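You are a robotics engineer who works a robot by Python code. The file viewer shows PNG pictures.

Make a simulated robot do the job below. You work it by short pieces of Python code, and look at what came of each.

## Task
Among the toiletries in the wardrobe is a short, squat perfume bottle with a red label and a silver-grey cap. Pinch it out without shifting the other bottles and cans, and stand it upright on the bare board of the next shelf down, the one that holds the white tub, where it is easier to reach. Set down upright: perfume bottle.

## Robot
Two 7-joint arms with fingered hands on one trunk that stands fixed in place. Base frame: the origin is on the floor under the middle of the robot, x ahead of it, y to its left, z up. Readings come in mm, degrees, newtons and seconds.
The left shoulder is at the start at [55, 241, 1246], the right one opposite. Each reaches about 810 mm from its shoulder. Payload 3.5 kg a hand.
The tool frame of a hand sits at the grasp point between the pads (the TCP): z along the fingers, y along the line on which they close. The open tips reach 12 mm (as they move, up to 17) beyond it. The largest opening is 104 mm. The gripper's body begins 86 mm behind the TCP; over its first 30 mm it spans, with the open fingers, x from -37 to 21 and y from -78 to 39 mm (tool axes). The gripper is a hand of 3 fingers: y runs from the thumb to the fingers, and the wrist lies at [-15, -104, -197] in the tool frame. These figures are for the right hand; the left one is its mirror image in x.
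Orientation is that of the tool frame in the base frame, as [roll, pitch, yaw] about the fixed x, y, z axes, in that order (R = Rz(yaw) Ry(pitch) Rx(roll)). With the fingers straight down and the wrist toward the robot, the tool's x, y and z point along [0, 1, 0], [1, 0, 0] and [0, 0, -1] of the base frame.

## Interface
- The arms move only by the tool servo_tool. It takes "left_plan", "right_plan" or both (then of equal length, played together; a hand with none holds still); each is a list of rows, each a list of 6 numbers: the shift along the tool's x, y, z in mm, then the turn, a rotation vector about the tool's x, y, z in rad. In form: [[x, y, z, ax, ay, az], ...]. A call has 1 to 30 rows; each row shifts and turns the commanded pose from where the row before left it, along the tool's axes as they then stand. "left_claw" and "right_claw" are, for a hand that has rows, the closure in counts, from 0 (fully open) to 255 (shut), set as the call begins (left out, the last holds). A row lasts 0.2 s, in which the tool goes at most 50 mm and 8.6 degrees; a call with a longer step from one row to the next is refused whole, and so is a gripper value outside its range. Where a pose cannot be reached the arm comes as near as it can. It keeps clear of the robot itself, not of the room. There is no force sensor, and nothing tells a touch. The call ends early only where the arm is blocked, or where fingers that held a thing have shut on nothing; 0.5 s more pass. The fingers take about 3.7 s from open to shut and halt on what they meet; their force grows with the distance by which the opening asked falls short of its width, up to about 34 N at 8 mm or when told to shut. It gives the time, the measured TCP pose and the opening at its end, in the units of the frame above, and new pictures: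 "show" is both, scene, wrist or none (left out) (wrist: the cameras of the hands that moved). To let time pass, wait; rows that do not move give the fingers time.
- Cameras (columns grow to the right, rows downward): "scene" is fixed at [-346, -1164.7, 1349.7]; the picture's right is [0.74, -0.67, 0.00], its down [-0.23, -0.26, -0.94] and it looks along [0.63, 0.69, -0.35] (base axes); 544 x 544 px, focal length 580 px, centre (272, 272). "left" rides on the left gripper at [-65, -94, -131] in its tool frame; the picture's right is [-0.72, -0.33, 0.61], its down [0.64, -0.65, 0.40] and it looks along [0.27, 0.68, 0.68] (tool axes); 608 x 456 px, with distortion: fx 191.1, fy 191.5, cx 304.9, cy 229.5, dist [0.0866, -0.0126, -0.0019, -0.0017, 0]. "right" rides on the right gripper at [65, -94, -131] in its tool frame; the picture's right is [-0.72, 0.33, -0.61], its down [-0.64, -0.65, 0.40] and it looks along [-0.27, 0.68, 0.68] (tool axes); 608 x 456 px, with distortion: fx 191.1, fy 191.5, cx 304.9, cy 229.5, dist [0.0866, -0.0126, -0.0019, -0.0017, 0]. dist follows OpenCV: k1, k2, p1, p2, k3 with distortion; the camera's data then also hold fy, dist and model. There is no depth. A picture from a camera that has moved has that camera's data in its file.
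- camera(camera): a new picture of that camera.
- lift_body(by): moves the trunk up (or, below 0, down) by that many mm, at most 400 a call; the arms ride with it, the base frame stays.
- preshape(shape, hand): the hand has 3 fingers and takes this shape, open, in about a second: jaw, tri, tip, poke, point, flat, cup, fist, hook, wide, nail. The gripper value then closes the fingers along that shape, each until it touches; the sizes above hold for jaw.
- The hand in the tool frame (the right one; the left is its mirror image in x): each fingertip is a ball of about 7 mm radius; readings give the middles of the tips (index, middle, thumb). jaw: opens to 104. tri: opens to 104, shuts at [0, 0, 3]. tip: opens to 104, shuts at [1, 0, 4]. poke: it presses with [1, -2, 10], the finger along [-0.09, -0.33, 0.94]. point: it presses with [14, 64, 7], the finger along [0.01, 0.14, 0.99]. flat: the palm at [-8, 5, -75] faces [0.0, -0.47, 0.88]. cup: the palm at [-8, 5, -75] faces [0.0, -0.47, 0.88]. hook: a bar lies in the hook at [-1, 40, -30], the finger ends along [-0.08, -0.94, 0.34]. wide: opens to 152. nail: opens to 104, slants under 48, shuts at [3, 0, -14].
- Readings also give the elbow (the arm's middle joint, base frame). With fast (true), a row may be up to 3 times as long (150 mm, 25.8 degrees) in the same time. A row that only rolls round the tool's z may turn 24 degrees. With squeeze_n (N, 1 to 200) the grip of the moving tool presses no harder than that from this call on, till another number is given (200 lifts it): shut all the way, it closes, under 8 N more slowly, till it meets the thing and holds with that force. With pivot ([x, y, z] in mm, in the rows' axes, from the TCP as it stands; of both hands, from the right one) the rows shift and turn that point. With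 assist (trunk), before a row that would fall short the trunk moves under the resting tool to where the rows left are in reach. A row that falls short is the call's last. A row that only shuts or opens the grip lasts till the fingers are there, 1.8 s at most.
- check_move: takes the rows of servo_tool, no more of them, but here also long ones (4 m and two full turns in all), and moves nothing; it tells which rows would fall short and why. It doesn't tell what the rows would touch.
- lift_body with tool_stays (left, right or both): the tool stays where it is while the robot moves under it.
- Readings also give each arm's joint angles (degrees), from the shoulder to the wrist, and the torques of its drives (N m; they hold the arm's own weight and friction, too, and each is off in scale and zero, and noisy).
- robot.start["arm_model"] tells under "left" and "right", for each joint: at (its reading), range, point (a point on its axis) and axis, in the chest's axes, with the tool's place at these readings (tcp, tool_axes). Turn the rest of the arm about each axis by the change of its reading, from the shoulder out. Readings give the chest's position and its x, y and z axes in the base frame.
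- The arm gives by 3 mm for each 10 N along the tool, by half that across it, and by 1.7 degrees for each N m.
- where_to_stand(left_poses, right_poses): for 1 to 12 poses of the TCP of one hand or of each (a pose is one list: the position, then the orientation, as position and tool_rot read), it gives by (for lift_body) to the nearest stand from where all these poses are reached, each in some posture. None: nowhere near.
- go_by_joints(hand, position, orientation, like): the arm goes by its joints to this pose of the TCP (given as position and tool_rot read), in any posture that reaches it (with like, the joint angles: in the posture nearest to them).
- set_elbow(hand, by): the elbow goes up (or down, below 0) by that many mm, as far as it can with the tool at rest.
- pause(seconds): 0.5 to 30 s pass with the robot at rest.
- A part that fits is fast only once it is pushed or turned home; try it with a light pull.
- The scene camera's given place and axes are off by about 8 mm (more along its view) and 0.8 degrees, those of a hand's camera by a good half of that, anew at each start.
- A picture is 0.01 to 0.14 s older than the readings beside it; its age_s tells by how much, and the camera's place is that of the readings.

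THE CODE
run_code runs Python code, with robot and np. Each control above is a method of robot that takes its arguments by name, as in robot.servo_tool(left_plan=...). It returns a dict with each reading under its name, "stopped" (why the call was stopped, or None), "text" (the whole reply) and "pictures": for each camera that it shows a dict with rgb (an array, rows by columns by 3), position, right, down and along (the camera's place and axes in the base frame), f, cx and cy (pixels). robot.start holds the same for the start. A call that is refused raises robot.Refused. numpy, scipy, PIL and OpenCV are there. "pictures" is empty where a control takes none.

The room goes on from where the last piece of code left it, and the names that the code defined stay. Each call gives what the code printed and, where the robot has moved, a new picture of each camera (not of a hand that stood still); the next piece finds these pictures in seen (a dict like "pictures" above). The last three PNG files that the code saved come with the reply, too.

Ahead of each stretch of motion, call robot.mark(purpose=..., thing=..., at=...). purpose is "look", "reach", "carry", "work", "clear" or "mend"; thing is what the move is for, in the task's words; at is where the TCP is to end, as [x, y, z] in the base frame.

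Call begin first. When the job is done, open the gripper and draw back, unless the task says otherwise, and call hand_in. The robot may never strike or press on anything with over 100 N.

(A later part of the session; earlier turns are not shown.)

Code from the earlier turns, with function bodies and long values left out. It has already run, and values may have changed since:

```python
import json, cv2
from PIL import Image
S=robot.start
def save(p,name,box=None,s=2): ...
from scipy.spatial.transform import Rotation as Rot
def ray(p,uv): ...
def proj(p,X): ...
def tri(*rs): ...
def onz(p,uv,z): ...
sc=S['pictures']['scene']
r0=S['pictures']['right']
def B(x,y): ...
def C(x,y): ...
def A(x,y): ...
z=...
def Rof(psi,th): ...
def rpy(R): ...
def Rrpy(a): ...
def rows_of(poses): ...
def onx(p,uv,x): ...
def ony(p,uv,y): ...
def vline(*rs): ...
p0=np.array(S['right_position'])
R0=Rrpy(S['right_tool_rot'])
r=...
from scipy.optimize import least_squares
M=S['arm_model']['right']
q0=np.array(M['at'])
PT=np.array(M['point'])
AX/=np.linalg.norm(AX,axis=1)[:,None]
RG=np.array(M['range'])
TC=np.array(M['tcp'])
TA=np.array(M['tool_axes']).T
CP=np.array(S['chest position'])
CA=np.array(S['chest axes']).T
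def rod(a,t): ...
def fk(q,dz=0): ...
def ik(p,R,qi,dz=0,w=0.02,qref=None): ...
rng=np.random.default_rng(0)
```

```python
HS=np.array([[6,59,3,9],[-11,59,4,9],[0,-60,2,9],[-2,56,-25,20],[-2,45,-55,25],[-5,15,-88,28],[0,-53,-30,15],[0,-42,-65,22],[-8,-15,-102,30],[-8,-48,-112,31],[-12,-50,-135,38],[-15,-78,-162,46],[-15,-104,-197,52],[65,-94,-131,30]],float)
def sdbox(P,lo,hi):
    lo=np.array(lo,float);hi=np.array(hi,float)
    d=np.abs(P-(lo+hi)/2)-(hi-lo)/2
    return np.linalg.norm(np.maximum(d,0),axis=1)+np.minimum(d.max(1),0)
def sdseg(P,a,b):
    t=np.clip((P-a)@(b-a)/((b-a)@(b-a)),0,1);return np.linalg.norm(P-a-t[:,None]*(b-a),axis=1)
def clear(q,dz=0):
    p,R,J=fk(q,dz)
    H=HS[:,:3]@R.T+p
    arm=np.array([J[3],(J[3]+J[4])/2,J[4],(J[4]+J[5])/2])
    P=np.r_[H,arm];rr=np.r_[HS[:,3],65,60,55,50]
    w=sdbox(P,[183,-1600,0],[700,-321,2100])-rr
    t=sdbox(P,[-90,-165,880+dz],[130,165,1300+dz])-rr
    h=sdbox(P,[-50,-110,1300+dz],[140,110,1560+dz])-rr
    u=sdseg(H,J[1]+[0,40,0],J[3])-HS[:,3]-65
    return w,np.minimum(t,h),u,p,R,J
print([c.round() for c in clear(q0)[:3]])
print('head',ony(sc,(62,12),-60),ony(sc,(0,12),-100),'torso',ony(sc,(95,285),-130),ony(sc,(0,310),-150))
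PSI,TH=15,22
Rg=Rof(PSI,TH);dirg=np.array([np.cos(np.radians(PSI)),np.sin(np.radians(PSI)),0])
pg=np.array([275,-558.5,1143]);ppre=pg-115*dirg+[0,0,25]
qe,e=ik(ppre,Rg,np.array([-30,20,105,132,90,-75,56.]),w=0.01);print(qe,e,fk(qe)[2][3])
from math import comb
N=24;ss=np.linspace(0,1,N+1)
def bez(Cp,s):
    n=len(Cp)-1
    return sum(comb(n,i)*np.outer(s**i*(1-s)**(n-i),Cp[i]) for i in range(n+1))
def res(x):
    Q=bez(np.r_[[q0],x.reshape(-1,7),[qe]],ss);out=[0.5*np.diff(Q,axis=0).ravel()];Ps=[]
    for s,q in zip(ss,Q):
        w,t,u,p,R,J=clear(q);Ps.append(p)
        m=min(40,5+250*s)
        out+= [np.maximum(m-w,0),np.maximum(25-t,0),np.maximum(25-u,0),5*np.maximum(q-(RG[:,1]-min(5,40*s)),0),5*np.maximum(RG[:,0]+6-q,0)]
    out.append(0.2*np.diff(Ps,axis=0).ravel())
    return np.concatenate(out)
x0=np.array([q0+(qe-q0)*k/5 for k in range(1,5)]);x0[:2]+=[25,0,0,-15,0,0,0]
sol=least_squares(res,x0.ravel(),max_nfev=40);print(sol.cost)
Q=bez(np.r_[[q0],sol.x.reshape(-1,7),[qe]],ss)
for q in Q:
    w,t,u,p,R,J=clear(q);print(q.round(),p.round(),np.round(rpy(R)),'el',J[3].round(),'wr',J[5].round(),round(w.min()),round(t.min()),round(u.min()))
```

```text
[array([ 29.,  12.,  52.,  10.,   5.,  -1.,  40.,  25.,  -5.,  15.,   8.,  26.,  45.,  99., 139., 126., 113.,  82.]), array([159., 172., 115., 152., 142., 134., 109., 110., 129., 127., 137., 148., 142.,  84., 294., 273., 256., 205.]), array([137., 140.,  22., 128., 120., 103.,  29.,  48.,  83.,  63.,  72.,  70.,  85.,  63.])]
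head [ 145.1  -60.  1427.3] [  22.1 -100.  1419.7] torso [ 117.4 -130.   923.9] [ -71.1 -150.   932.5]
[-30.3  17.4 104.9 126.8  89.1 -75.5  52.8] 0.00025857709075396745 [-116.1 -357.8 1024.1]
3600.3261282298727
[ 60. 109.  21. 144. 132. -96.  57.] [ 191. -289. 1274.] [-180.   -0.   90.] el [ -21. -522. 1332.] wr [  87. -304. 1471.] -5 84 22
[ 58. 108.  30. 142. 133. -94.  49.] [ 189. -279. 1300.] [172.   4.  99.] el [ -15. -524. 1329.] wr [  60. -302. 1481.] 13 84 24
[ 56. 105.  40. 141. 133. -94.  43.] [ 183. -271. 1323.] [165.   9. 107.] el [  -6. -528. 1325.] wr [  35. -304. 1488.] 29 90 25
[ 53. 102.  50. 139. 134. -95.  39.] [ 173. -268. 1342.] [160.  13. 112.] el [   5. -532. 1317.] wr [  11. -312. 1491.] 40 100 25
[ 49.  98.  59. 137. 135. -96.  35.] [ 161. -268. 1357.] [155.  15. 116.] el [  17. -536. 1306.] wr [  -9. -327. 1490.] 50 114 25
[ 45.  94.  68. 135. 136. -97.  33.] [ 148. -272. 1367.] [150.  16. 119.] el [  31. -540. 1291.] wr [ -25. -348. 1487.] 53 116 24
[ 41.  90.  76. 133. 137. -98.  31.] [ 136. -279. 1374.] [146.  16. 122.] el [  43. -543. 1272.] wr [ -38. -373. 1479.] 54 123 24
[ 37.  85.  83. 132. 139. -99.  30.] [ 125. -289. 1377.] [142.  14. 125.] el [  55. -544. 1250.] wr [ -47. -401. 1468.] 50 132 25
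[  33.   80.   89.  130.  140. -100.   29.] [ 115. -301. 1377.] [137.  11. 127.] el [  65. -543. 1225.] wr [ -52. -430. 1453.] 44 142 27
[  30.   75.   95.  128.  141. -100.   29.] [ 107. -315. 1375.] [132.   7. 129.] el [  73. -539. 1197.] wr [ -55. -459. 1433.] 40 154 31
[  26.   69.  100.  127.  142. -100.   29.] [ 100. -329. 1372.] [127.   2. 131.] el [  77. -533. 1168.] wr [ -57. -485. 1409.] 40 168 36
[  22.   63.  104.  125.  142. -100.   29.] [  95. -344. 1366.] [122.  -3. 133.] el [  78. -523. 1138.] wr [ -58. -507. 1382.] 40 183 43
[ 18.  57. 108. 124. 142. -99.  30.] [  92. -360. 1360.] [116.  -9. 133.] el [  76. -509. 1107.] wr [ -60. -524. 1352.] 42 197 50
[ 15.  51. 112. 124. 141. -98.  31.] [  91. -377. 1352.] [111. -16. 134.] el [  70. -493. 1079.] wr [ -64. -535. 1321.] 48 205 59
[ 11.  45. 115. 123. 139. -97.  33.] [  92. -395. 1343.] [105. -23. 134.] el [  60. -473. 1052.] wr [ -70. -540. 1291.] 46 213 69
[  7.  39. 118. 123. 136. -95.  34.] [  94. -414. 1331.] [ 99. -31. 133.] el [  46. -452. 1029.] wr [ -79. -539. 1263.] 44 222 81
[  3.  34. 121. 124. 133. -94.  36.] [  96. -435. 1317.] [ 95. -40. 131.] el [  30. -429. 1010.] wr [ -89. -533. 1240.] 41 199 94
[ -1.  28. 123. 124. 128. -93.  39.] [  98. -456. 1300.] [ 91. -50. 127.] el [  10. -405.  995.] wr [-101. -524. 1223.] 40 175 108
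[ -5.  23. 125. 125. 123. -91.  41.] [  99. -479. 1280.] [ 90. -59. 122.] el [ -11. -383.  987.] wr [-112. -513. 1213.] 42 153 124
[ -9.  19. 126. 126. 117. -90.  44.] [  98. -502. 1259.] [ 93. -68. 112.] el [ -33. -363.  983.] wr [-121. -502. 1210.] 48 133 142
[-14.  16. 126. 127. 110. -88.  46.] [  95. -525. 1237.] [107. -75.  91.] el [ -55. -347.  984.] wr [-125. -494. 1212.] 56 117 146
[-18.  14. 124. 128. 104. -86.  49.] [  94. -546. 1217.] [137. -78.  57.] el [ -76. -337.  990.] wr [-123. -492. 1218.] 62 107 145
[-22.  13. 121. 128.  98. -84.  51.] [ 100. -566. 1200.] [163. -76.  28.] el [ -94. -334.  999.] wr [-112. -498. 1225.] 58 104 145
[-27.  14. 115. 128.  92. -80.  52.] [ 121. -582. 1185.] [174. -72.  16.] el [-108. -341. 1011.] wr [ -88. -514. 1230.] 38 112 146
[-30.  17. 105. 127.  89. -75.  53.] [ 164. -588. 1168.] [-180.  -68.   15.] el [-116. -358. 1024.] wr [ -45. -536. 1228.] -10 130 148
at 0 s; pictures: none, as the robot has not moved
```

```python
def ward(P):
    d=[sdbox(P,[183,-358,0],[700,-321,2100]),sdbox(P,[183,-1600,0],[700,-795,2100]),sdbox(P,[185,-800,1088],[700,-350,1113]),sdbox(P,[185,-800,1400],[700,-350,2100]),sdbox(P,[185,-800,0],[700,-350,800])]
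    return np.min(d,0)
BOT=np.array([[287.4,-674.9,22,1247],[267.5,-409.5,15,1245],[300.4,-439.5,23,1295]])
def clear2(q,dz=0):
    w,t,u,p,R,J=clear(q,dz)
    H=HS[:,:3]@R.T+p
    wh=ward(H)
    for b in BOT: wh=np.minimum(wh,sdseg(H,np.array([b[0],b[1],1113]),np.array([b[0],b[1],b[3]]))-b[2])
    w=np.r_[wh-HS[:,3],w[len(HS):]]
    return w,t,u,p,R,J
def res(x):
    qe_=x[-7:]
    Q=bez(np.r_[[q0],x.reshape(-1,7)],ss);out=[0.5*np.diff(Q,axis=0).ravel()];Ps=[];Rs=[]
    for s,q in zip(ss,Q):
        w,t,u,p,R,J=clear2(q);Ps.append(p);Rs.append(R)
        m=np.r_[np.full(len(HS),min(38,0+250*s)),90,90,70,50]
        out+= [np.maximum(m-w,0),np.maximum(25-t,0),np.maximum(22-u,0),5*np.maximum(q-(RG[:,1]-min(5,40*s)),0),5*np.maximum(RG[:,0]+12-q,0)]
    out.append(0.2*np.diff(Ps,axis=0).ravel());out.append(45*np.diff(Rs,axis=0).ravel())
    out.append(0.5*np.diff(Ps,2,axis=0).ravel())
    out.append(20*(p-ppre));out.append(3000*(R-Rg).ravel())
    return np.concatenate(out)
sol2=least_squares(res,np.r_[sol.x,qe],max_nfev=40);print(sol2.cost)
Q=bez(np.r_[[q0],sol2.x.reshape(-1,7)],ss)
for q in Q:
    w,t,u,p,R,J=clear2(q);print(q.round(),p.round(),np.round(rpy(R)),'el',J[3].round(),'wr',J[5].round(),round(w.min()),round(t.min()),round(u.min()))
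poses=[(p0,R0)]+[fk(q)[:2] for q in Q[1:-1]]+[(ppre,Rg)]
def sim(poses,q,dz=0):
    for p,R in poses[1:]:
        q,e=ik(p,R,q,dz,w=0.1);w,t,u,p,R,J=clear2(q,dz);print(p.round(),q.round(),round(e,1),'el',J[3].round(),round(w[:len(HS)].min()),round(w[len(HS):].min()),round(t.min()),round(u.min()))
    return q
sim(poses,q0)
print(robot.check_move(right_plan=rows_of(poses))['text'])
```

```text
1233.110031020707
[ 60. 109.  21. 144. 132. -96.  57.] [ 191. -289. 1274.] [-180.   -0.   90.] el [ -21. -522. 1332.] wr [  87. -304. 1471.] -5 84 22
[ 55. 108.  31. 142. 134. -95.  60.] [ 190. -273. 1298.] [175.  -3.  91.] el [ -14. -522. 1337.] wr [  70. -300. 1484.] 8 76 21
[ 50. 108.  43. 140. 134. -95.  64.] [ 185. -260. 1321.] [170.  -5.  91.] el [ -10. -522. 1342.] wr [  47. -293. 1494.] 20 68 21
[ 44. 108.  56. 139. 134. -96.  69.] [ 176. -249. 1340.] [164.  -7.  91.] el [  -6. -521. 1347.] wr [  21. -287. 1498.] 31 59 21
[ 38. 107.  68. 138. 134. -97.  74.] [ 164. -240. 1357.] [158.  -9.  92.] el [  -0. -521. 1349.] wr [  -5. -283. 1497.] 45 54 22
[ 33. 106.  81. 138. 134. -98.  78.] [ 150. -234. 1370.] [153. -11.  94.] el [   6. -523. 1348.] wr [ -31. -285. 1491.] 50 54 22
[  27.  104.   93.  138.  134. -100.   81.] [ 136. -232. 1379.] [147. -14.  96.] el [  14. -526. 1341.] wr [ -53. -294. 1482.] 55 60 22
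[  22.  102.  104.  138.  135. -101.   84.] [ 123. -235. 1385.] [142. -17.  99.] el [  22. -531. 1329.] wr [ -71. -308. 1469.] 59 71 22
[  17.   98.  113.  138.  135. -102.   85.] [ 112. -242. 1389.] [137. -20. 102.] el [  29. -536. 1310.] wr [ -86. -325. 1454.] 56 79 22
[  13.   93.  122.  138.  135. -102.   85.] [ 103. -254. 1390.] [133. -23. 105.] el [  33. -541. 1286.] wr [ -96. -344. 1436.] 53 85 22
[   9.   88.  129.  138.  135. -103.   84.] [  98. -268. 1388.] [128. -26. 107.] el [  35. -543. 1257.] wr [-104. -361. 1418.] 44 94 23
[   5.   82.  134.  138.  135. -103.   83.] [  95. -284. 1384.] [125. -30. 108.] el [  33. -543. 1225.] wr [-109. -376. 1399.] 38 103 24
[   1.   76.  138.  139.  134. -103.   80.] [  94. -302. 1378.] [121. -33. 107.] el [  28. -538. 1192.] wr [-113. -388. 1381.] 37 114 26
[  -1.   69.  141.  139.  133. -103.   77.] [  95. -320. 1370.] [119. -37. 106.] el [  20. -529. 1158.] wr [-115. -398. 1365.] 37 127 30
[  -4.   62.  142.  139.  132. -103.   74.] [  98. -340. 1361.] [118. -40. 104.] el [  11. -516. 1127.] wr [-116. -406. 1351.] 38 140 36
[  -6.   56.  142.  139.  129. -103.   70.] [ 102. -362. 1350.] [118. -44. 101.] el [   1. -501. 1099.] wr [-115. -413. 1339.] 39 153 45
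[  -7.   50.  140.  139.  126. -103.   67.] [ 108. -384. 1337.] [119. -48.  97.] el [  -9. -483. 1075.] wr [-113. -422. 1328.] 41 164 56
[  -9.   44.  138.  139.  122. -103.   63.] [ 114. -408. 1322.] [121. -52.  91.] el [ -17. -465. 1055.] wr [-109. -432. 1317.] 49 177 69
[  -9.   39.  135.  138.  117. -103.   61.] [ 121. -433. 1303.] [125. -56.  84.] el [ -23. -448. 1038.] wr [-103. -443. 1307.] 64 192 84
[ -10.   35.  131.  137.  112. -103.   58.] [ 128. -459. 1283.] [131. -60.  76.] el [ -27. -432. 1026.] wr [ -95. -456. 1296.] 83 202 100
[ -10.   32.  127.  136.  105. -103.   56.] [ 136. -484. 1261.] [140. -63.  65.] el [ -29. -419. 1016.] wr [ -86. -470. 1285.] 95 189 118
[ -10.   29.  122.  135.   99. -103.   55.] [ 144. -510. 1238.] [150. -66.  53.] el [ -28. -409. 1008.] wr [ -76. -485. 1273.] 107 179 129
[ -10.   27.  118.  133.   92. -102.   54.] [ 152. -536. 1215.] [161. -67.  39.] el [ -26. -401. 1002.] wr [ -65. -501. 1260.] 89 171 135
[  -9.   25.  114.  130.   85. -101.   52.] [ 159. -562. 1192.] [171. -68.  26.] el [ -23. -394.  997.] wr [ -54. -519. 1246.] 62 164 140
[ -8.  24. 110. 127.  79. -98.  51.] [ 164. -588. 1168.] [180. -68.  15.] el [ -20. -388.  992.] wr [ -45. -536. 1228.] 35 158 147
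[ 190. -273. 1298.] [ 60. 112.  25. 142. 135. -92.  57.] 0.0 el [ -32. -516. 1339.] 8 98 76 24
[ 185. -260. 1321.] [ 62. 114.  28. 140. 136. -89.  58.] 0.0 el [ -47. -510. 1344.] 20 119 68 26
[ 176. -249. 1340.] [ 65. 116.  31. 139. 137. -87.  60.] 0.0 el [ -60. -505. 1343.] 31 141 59 28
[ 164. -240. 1357.] [ 68. 117.  34. 138. 138. -86.  63.] 0.0 el [ -68. -504. 1336.] 45 163 54 29
[ 150. -234. 1370.] [ 72. 115.  36. 138. 139. -86.  65.] 0.0 el [ -70. -506. 1325.] 50 181 54 29
[ 136. -232. 1379.] [ 77. 112.  37. 138. 139. -87.  68.] 0.0 el [ -63. -514. 1309.] 55 181 60 29
[ 123. -235. 1386.] [ 82. 107.  37. 138. 138. -89.  72.] 0.0 el [ -46. -524. 1293.] 59 164 71 29
[ 112. -242. 1389.] [ 87. 101.  39. 138. 137. -93.  76.] 0.1 el [ -19. -534. 1280.] 56 137 79 27
[ 103. -254. 1390.] [ 91.  94.  41. 138. 136. -99.  81.] 0.1 el [  14. -541. 1271.] 53 104 85 25
[  98. -268. 1388.] [  94.   88.   45.  138.  135. -105.   87.] 0.1 el [  46. -543. 1267.] 44 72 94 21
[  95. -284. 1384.] [  96.   82.   49.  138.  134. -112.   91.] 0.1 el [  71. -543. 1266.] 38 47 103 16
[  94. -301. 1378.] [  80.   80.   69.  139.  134. -115.   92.] 0.7 el [  79. -543. 1250.] 37 39 114 13
[  96. -320. 1371.] [  46.   78.  103.  139.  132. -115.   89.] 0.9 el [  72. -542. 1214.] 37 46 126 16
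[  98. -340. 1361.] [  26.   73.  122.  139.  131. -115.   85.] 0.4 el [  62. -536. 1178.] 38 56 140 21
[ 102. -362. 1350.] [  15.   66.  130.  139.  128. -115.   80.] 0.1 el [  52. -526. 1144.] 39 66 153 28
[ 108. -384. 1337.] [   9.   60.  133.  139.  125. -115.   76.] 0.1 el [  42. -513. 1113.] 41 76 164 37
[ 114. -408. 1322.] [   6.   54.  134.  139.  120. -115.   71.] 0.0 el [  34. -497. 1085.] 49 84 177 49
[ 121. -433. 1303.] [   3.   48.  132.  138.  115. -115.   67.] 0.0 el [  27. -479. 1061.] 64 91 192 63
[ 128. -459. 1283.] [   2.   43.  129.  137.  109. -115.   63.] 0.0 el [  22. -463. 1042.] 83 96 211 79
[ 136. -484. 1261.] [   1.   39.  126.  136.  103. -115.   59.] 0.0 el [  21. -447. 1027.] 95 97 217 95
[ 144. -510. 1238.] [   1.   35.  122.  135.   95. -115.   56.] 0.0 el [  21. -434. 1015.] 107 97 204 111
[ 152. -536. 1215.] [   1.   32.  118.  133.   88. -113.   54.] 0.0 el [  22. -422. 1006.] 89 96 192 130
[ 159. -562. 1192.] [   1.   29.  114.  130.   81. -111.   51.] 0.0 el [  22. -412.  998.] 62 96 182 139
[ 164. -588. 1168.] [   1.   27.  111.  127.   75. -108.   48.] 0.0 el [  24. -403.  992.] 35 94 173 146
every row is in reach
right fingertips at the last pose, as now bent (base frame): [[184.0, -643.0, 1172.0], [179.0, -645.0, 1156.0], [150.0, -531.0, 1167.0]]
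at 0 s; pictures: scene
```

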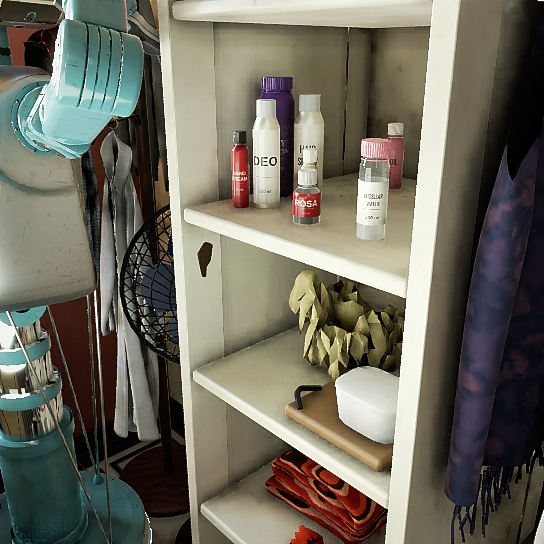

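```python
l0=S['pictures']['left']
im=(255*(np.asarray(l0['rgb'])/255.)**0.45).astype(np.uint8)
Image.fromarray(im).resize((1216,912),Image.BICUBIC).save('a.png')
for uv in[(245,345),(300,347),(450,378),(500,385)]: print(onz(l0,uv,0))
Rp=Rof(0,TH)
rest=[(pg,Rg),(pg-[160,0,-25],Rof(10,TH)),(np.array([115,-490,880.]),Rp),(np.array([255,-485,830.]),Rp),(np.array([115,-490,870.]),Rp)]
print(robot.check_move(right_plan=rows_of(poses+rest))['text'])
rw=np.array(rows_of(poses));print(np.linalg.norm(rw[:,:3],axis=1),np.degrees(np.linalg.norm(rw[:,3:],axis=1)))
```

```text
[-352.3  501.9    0. ]
[-352.6  300.9    0. ]
[-411.9 -172.1    0. ]
[-416.1 -303.4    0. ]
every row is in reach
right fingertips at the last pose, as now bent (base frame): [[120.0, -547.0, 874.0], [115.0, -548.0, 858.0], [117.0, -430.0, 869.0]]
[29.3 26.6 24.6 22.3 19.7 17.  14.8 13.8 14.2 15.4 17.  18.5 20.2 22.1 24.3 26.8 29.2 31.5 33.4 34.7 35.4 35.6 35.6 35.8] [6.  5.8 6.  6.  6.  6.  5.9 5.8 5.5 5.1 4.8 4.6 4.7 4.9 5.1 5.4 5.7 5.9 6.  6.1 6.  5.7 5.2 4.6]
at 0 s; pictures: scene, a.png
```

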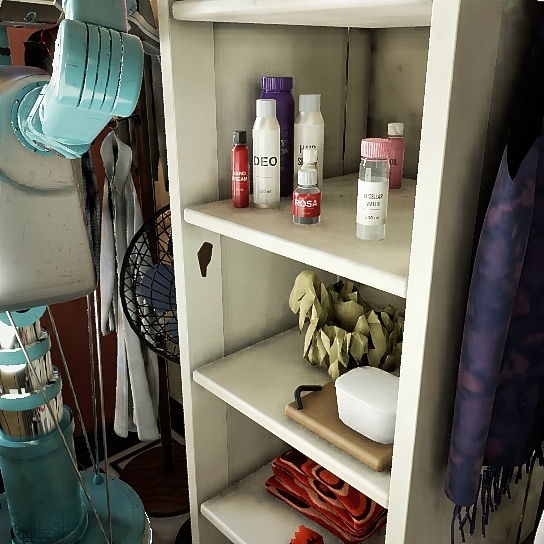

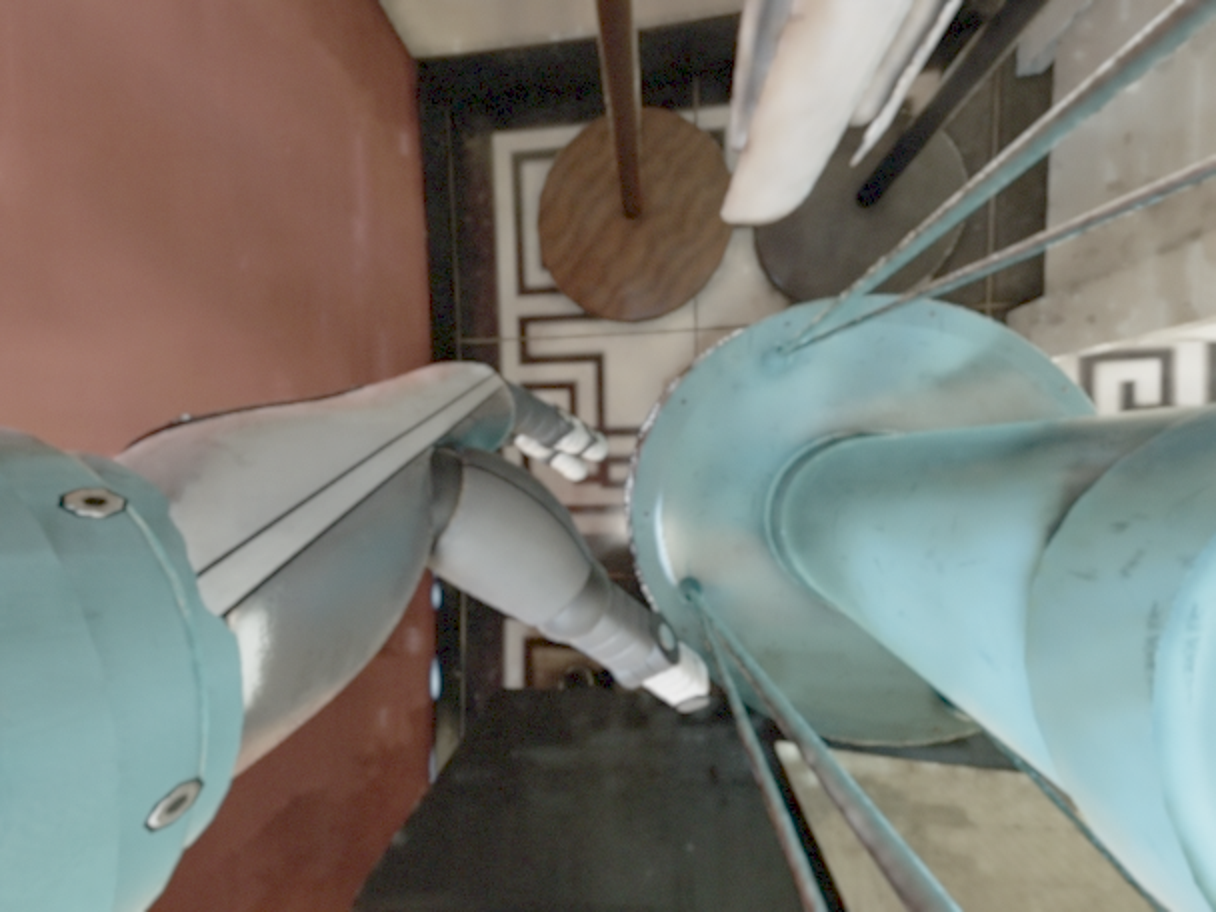

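```python
def rep(r):
    print({k:r[k] for k in r if k in('stopped','time_s','chest position') or k.startswith('right')})
robot.mark(purpose="reach",thing="perfume bottle",at=[float(v) for v in pg])
rw=rows_of(poses)
r=robot.servo_tool(right_plan=rw[:10],right_claw=55)
rep(r);print(poses[10][0],rpy(poses[10][1]))
```

```text
{'stopped': None, 'time_s': 2.5, 'right_position': [96.5, -266.2, 1388.4], 'right_tool_rot': [128.1, -26.7, 106.9], 'right_grip_width': 83.8, 'right_shape': 'jaw', 'right_fingertips': [[5.9, 48.1, 3.8], [-11.5, 48.6, 4.0], [0.3, -48.8, 2.7]], 'right_joint angles': [98.8, 87.9, 40.5, 137.9, 134.8, -105.1, 87.0], 'right_joint torques': [-2.88, -0.54, -2.15, -2.37, -0.82, 0.46, 0.0], 'right_elbow': [48.6, -542.9, 1267.5], "right joints allow a turn about the tool's z of": [110.0, -160.0], 'chest position': [33.5, -0.6, 1248.4]}
[  97.7 -268.  1387.9] [128.47, -26.42, 106.57]
at 2 s; pictures: scene, right
```

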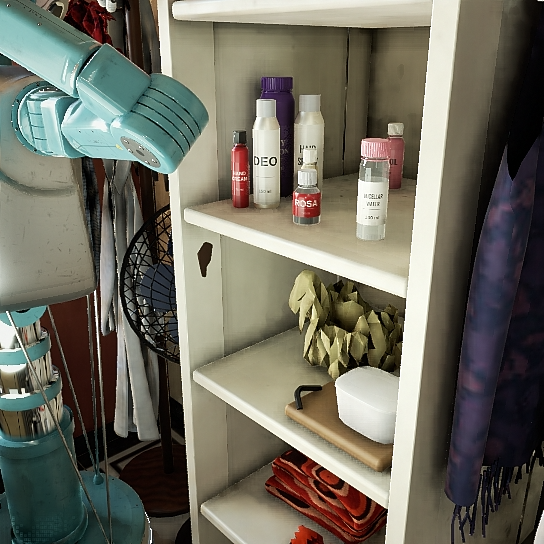

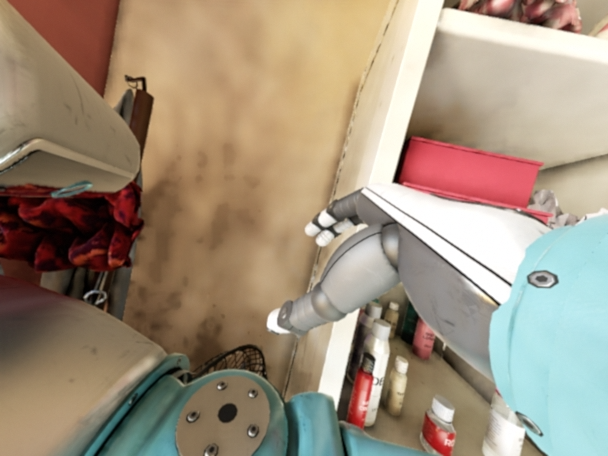

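```python
r1=seen['right'];save(r1,'a.png',(330,290,540,456),6)
def mk(p,pts,name,s=2,box=None):
    im=Image.fromarray(np.asarray(p['rgb']).astype(np.uint8));o=(0,0)
    if box: im=im.crop(box);o=box[:2]
    im=np.array(im.resize((int(im.width*s),int(im.height*s)),Image.BICUBIC))
    for u,v in proj(p,pts):
        if abs(u)<2000 and abs(v)<2000: cv2.circle(im,(int((u+.5-o[0])*s),int((v+.5-o[1])*s)),2,(0,255,0),-1)
    Image.fromarray(im).save(name)
W=[[183,y,z] for y in(-321,-355) for z in range(800,1800,40)]+[[277,-558,1192],[277,-558,1113],[287,-675,1113]]
mk(r1,W,'b.png')
print(robot.check_move(right_plan=rows_of(poses[10:]+rest))['text'])
q1=np.array(r['right_joint angles']);print(fk(q1)[0])
sim(poses[10:],q1)
```

```text
every row is in reach
right fingertips at the last pose, as now bent (base frame): [[121.0, -537.0, 874.0], [115.0, -537.0, 858.0], [118.0, -440.0, 869.0]]
[  95.2 -267.4 1389.1]
[  95. -284. 1384.] [ 100.   82.   45.  138.  134. -112.   92.] 0.1 el [  74. -543. 1269.] 38 44 103 15
[  94. -301. 1378.] [  80.   80.   69.  139.  134. -115.   92.] 0.8 el [  79. -543. 1250.] 37 39 114 13
[  96. -320. 1371.] [  46.   78.  103.  139.  132. -115.   89.] 0.9 el [  72. -542. 1214.] 37 46 126 16
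[  98. -340. 1361.] [  26.   73.  122.  139.  131. -115.   85.] 0.4 el [  62. -536. 1178.] 38 56 140 21
[ 102. -362. 1350.] [  15.   66.  130.  139.  128. -115.   80.] 0.1 el [  52. -526. 1144.] 39 66 153 28
[ 108. -384. 1337.] [   9.   60.  133.  139.  125. -115.   76.] 0.1 el [  42. -513. 1113.] 41 76 164 37
[ 114. -408. 1322.] [   6.   54.  134.  139.  120. -115.   71.] 0.0 el [  34. -497. 1085.] 49 84 177 49
[ 121. -433. 1303.] [   3.   48.  132.  138.  115. -115.   67.] 0.0 el [  27. -479. 1061.] 64 91 192 63
[ 128. -459. 1283.] [   2.   43.  129.  137.  109. -115.   63.] 0.0 el [  22. -463. 1042.] 83 96 211 79
[ 136. -484. 1261.] [   1.   39.  126.  136.  103. -115.   59.] 0.0 el [  21. -447. 1027.] 95 97 217 95
[ 144. -510. 1238.] [   1.   35.  122.  135.   95. -115.   56.] 0.0 el [  21. -434. 1015.] 107 97 204 111
[ 152. -536. 1215.] [   1.   32.  118.  133.   88. -113.   54.] 0.0 el [  22. -422. 1006.] 89 96 192 130
[ 159. -562. 1192.] [   1.   29.  114.  130.   81. -111.   51.] 0.0 el [  22. -412.  998.] 62 96 182 139
[ 164. -588. 1168.] [   1.   27.  111.  127.   75. -108.   48.] 0.0 el [  24. -403.  992.] 35 94 173 146
at 2 s; pictures: scene, a.png, b.png
```

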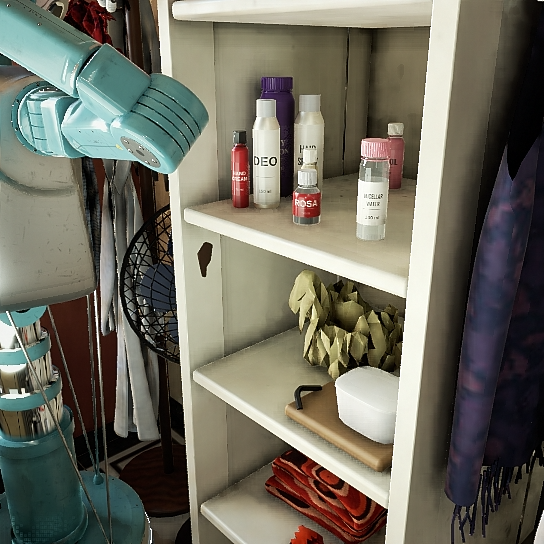

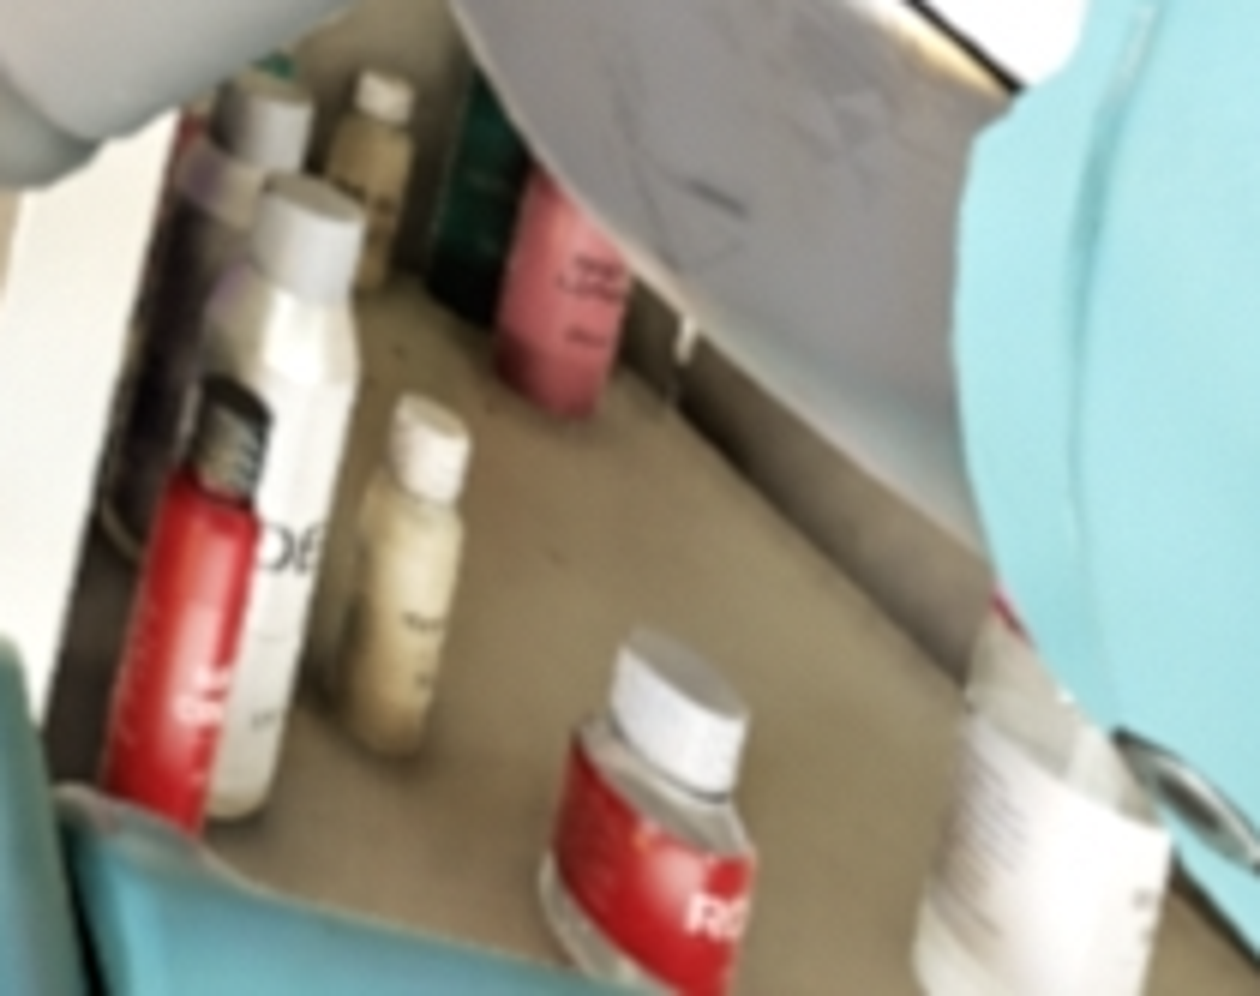

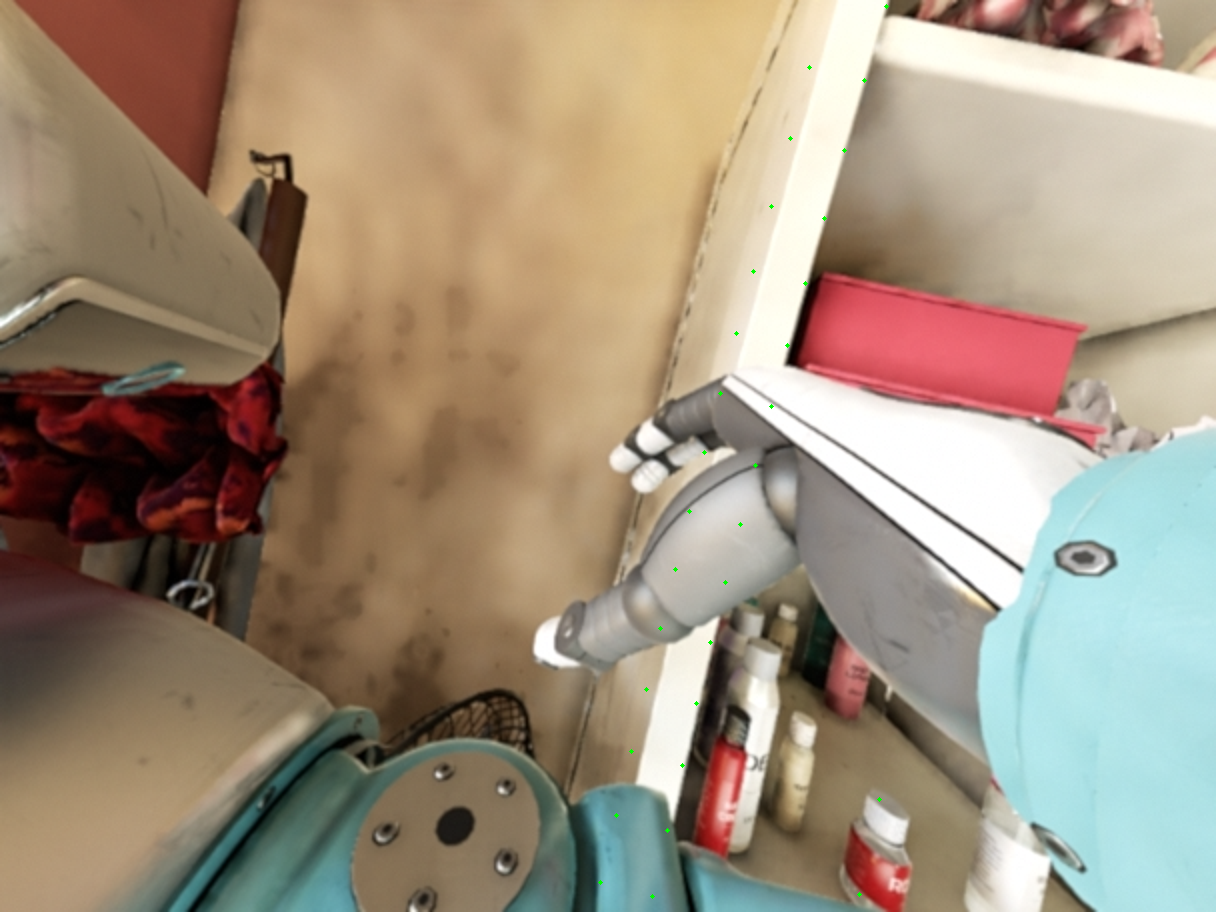

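```python
def swivel(p,R,q,dz=0,step=8,n=14):
    out={}
    for sg in(1,-1):
        qq=q.copy();prev=None;L=[]
        for k in range(n):
            def f(x):
                a,b,_=fk(x,dz);return np.r_[a-p,200*Rot.from_matrix(R.T@b).as_rotvec()]
            for it in range(4):
                f0=f(qq);J=np.array([(f(qq+1e-3*e)-f0)/1e-3 for e in np.eye(7)]).T
                qq=qq-np.linalg.pinv(J)@f0
            v=np.linalg.svd(J)[2][-1]
            v=v*sg*np.sign(v[5]) if prev is None else v*np.sign(v@prev)
            prev=v;L.append(np.r_[qq,fk(qq,dz)[2][3]]);qq=qq+step*v
        out[sg]=L
    return np.array(out[-1][::-1]+out[1][1:])
print(swivel(*poses[10],q1,step=12,n=10).round())
print(swivel(*poses[12],np.array([80,80,69,139,134,-115,92.]),step=12,n=10).round())
def D(x,y): return (330+x/6-.5,290+y/6-.5)
print('small',tri(ray(sc,C(560,399)),ray(r1,D(435,415))))
print('rosa',tri(ray(sc,C(549,480)),ray(r1,D(688,672))),tri(ray(r0,B(876,372)),ray(r1,D(688,672))))
```

```text
[[ 148.   45.   14.  138.  143. -137.  127.  158. -460. 1428.]
 [ 146.   52.   12.  138.  139. -133.  120.  149. -481. 1405.]
 [ 143.   59.   11.  138.  137. -128.  112.  135. -501. 1378.]
 [ 140.   66.   10.  138.  135. -122.  105.  118. -518. 1351.]
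 [ 137.   73.   10.  138.  134. -117.   99.   97. -531. 1322.]
 [ 132.   80.   11.  138.  134. -112.   93.   76. -539. 1298.]
 [ 125.   84.   17.  138.  134. -109.   90.   62. -542. 1283.]
 [ 116.   86.   24.  138.  134. -107.   88.   54. -543. 1275.]
 [ 107.   87.   32.  138.  135. -106.   87.   50. -543. 1271.]
 [  99.   87.   40.  138.  135. -105.   87.   47. -543. 1268.]
 [  90.   88.   49.  138.  135. -105.   86.   45. -543. 1266.]
 [  81.   88.   57.  138.  135. -105.   86.   44. -543. 1265.]
 [  73.   88.   65.  138.  135. -104.   86.   43. -543. 1264.]
 [  64.   88.   74.  138.  135. -104.   86.   42. -543. 1263.]
 [  56.   88.   82.  138.  135. -104.   86.   41. -543. 1262.]
 [  47.   88.   91.  138.  135. -104.   85.   40. -543. 1261.]
 [  39.   88.   99.  138.  135. -104.   85.   39. -543. 1260.]
 [  30.   88.  108.  138.  135. -103.   85.   38. -543. 1260.]
 [  22.   88.  116.  138.  135. -103.   85.   37. -543. 1259.]]
[[ 146.   50.   24.  139.  147. -141.  131.  151. -480. 1405.]
 [ 142.   56.   24.  139.  143. -138.  123.  145. -497. 1380.]
 [ 137.   61.   26.  139.  139. -134.  115.  137. -512. 1354.]
 [ 131.   67.   29.  139.  137. -129.  109.  127. -523. 1329.]
 [ 123.   71.   33.  139.  135. -126.  104.  116. -532. 1306.]
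 [ 115.   74.   39.  139.  135. -122.  100.  106. -537. 1289.]
 [ 106.   77.   46.  139.  134. -120.   97.   97. -539. 1275.]
 [  97.   78.   53.  139.  134. -118.   95.   91. -541. 1265.]
 [  89.   80.   61.  139.  134. -117.   94.   85. -542. 1257.]
 [  80.   80.   69.  139.  134. -115.   92.   80. -543. 1250.]
 [  71.   81.   77.  139.  133. -114.   91.   75. -543. 1244.]
 [  62.   81.   85.  139.  133. -113.   90.   71. -543. 1238.]
 [  53.   81.   93.  139.  133. -112.   89.   66. -543. 1233.]
 [  45.   81.  101.  139.  133. -111.   88.   62. -543. 1227.]
 [  36.   80.  109.  139.  134. -110.   87.   57. -543. 1222.]
 [  27.   80.  117.  139.  134. -108.   85.   52. -542. 1216.]
 [  18.   79.  124.  139.  134. -107.   84.   45. -542. 1209.]
 [   9.   77.  132.  139.  134. -105.   82.   37. -540. 1200.]
 [   0.   75.  139.  139.  134. -103.   80.   27. -538. 1190.]]
small (array([ 326. , -515. , 1213.6]), [0.6, 0.6])
rosa (array([ 272.1, -562.2, 1194. ]), [0.3, 0.3]) (array([ 283.2, -571.3, 1185.1]), [1.9, 1.9])
at 2 s; pictures: none, as the robot has not moved
```

```python
r=robot.servo_tool(right_plan=rw[10:])
rep(r);print(poses[-1][0],rpy(poses[-1][1]))
```

```text
{'stopped': None, 'time_s': 6.2, 'right_position': [163.3, -587.3, 1160.3], 'right_tool_rot': [-179.5, -68.2, 14.6], 'right_grip_width': 83.8, 'right_shape': 'jaw', 'right_fingertips': [[5.9, 48.1, 3.8], [-11.5, 48.6, 4.0], [0.3, -48.8, 2.7]], 'right_joint angles': [-15.0, 20.6, 108.5, 126.3, 82.9, -90.9, 50.3], 'right_joint torques': [-3.29, 9.06, 1.54, 2.86, 0.31, 0.76, 0.02], 'right_elbow': [-48.9, -372.2, 997.1], "right joints allow a turn about the tool's z of": [130.0, -200.0], 'chest position': [33.5, -0.6, 1248.7]}
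[ 163.9 -588.3 1168. ] [180.0, -68.0, 15.0]
at 6 s; pictures: scene, right
```

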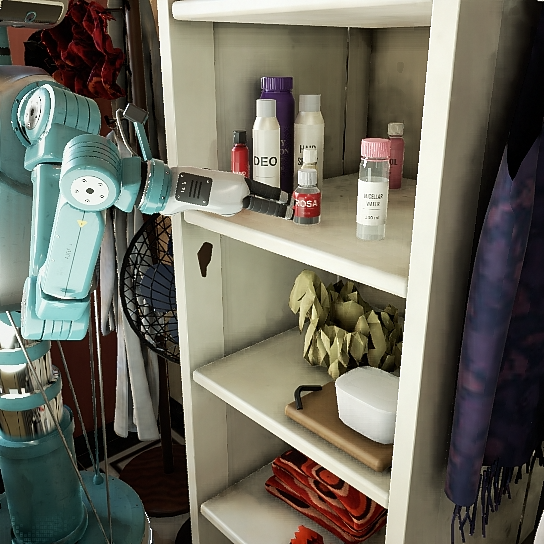

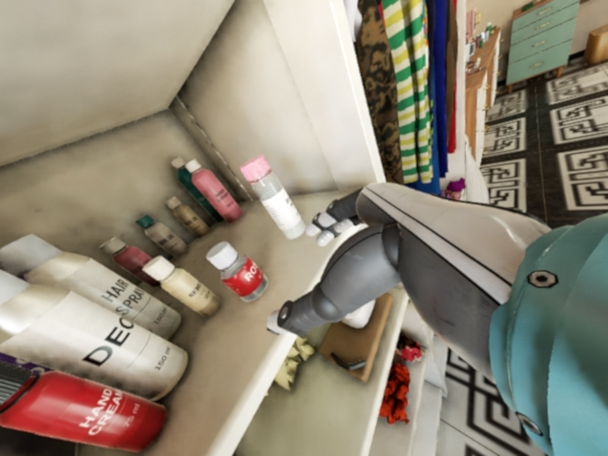

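```python
r2=seen['right'];s2=seen['scene'];R2=r
save(r2,'a.png',(190,200,350,345),7)
save(s2,'b.png',(230,150,340,250),10)
save(r2,'c.png',(220,276,440,456),5)
print({k:v for k,v in r2.items() if k!='rgb'})
pc=np.array(r['right_position']);Rc=Rrpy(r['right_tool_rot'])
tips=np.array(r['right_fingertips'])@Rc.T+pc
print((proj(r2,tips)+.5-[190,200])*7,(proj(s2,tips)+.5-[230,150])*10)
```

```text
{'position': array([  44.7, -522.5, 1269.1]), 'right': array([-0.7, -0.5, -0.4]), 'down': array([-0. ,  0.7, -0.7]), 'along': array([ 0.7, -0.5, -0.5]), 'f': 191.1, 'cx': 304.9, 'cy': 229.5, 'fy': 191.5, 'dist': array([ 0.1, -0. , -0. , -0. ,  0. ]), 'model': 'radial', 'age_s': 0.051}
[[847.  207.3]
 [926.3 277.2]
 [600.5 859.1]] [[665.1 577.9]
 [642.2 707.9]
 [ 58.2 523.5]]
at 6 s; pictures: a.png, b.png, c.png
```

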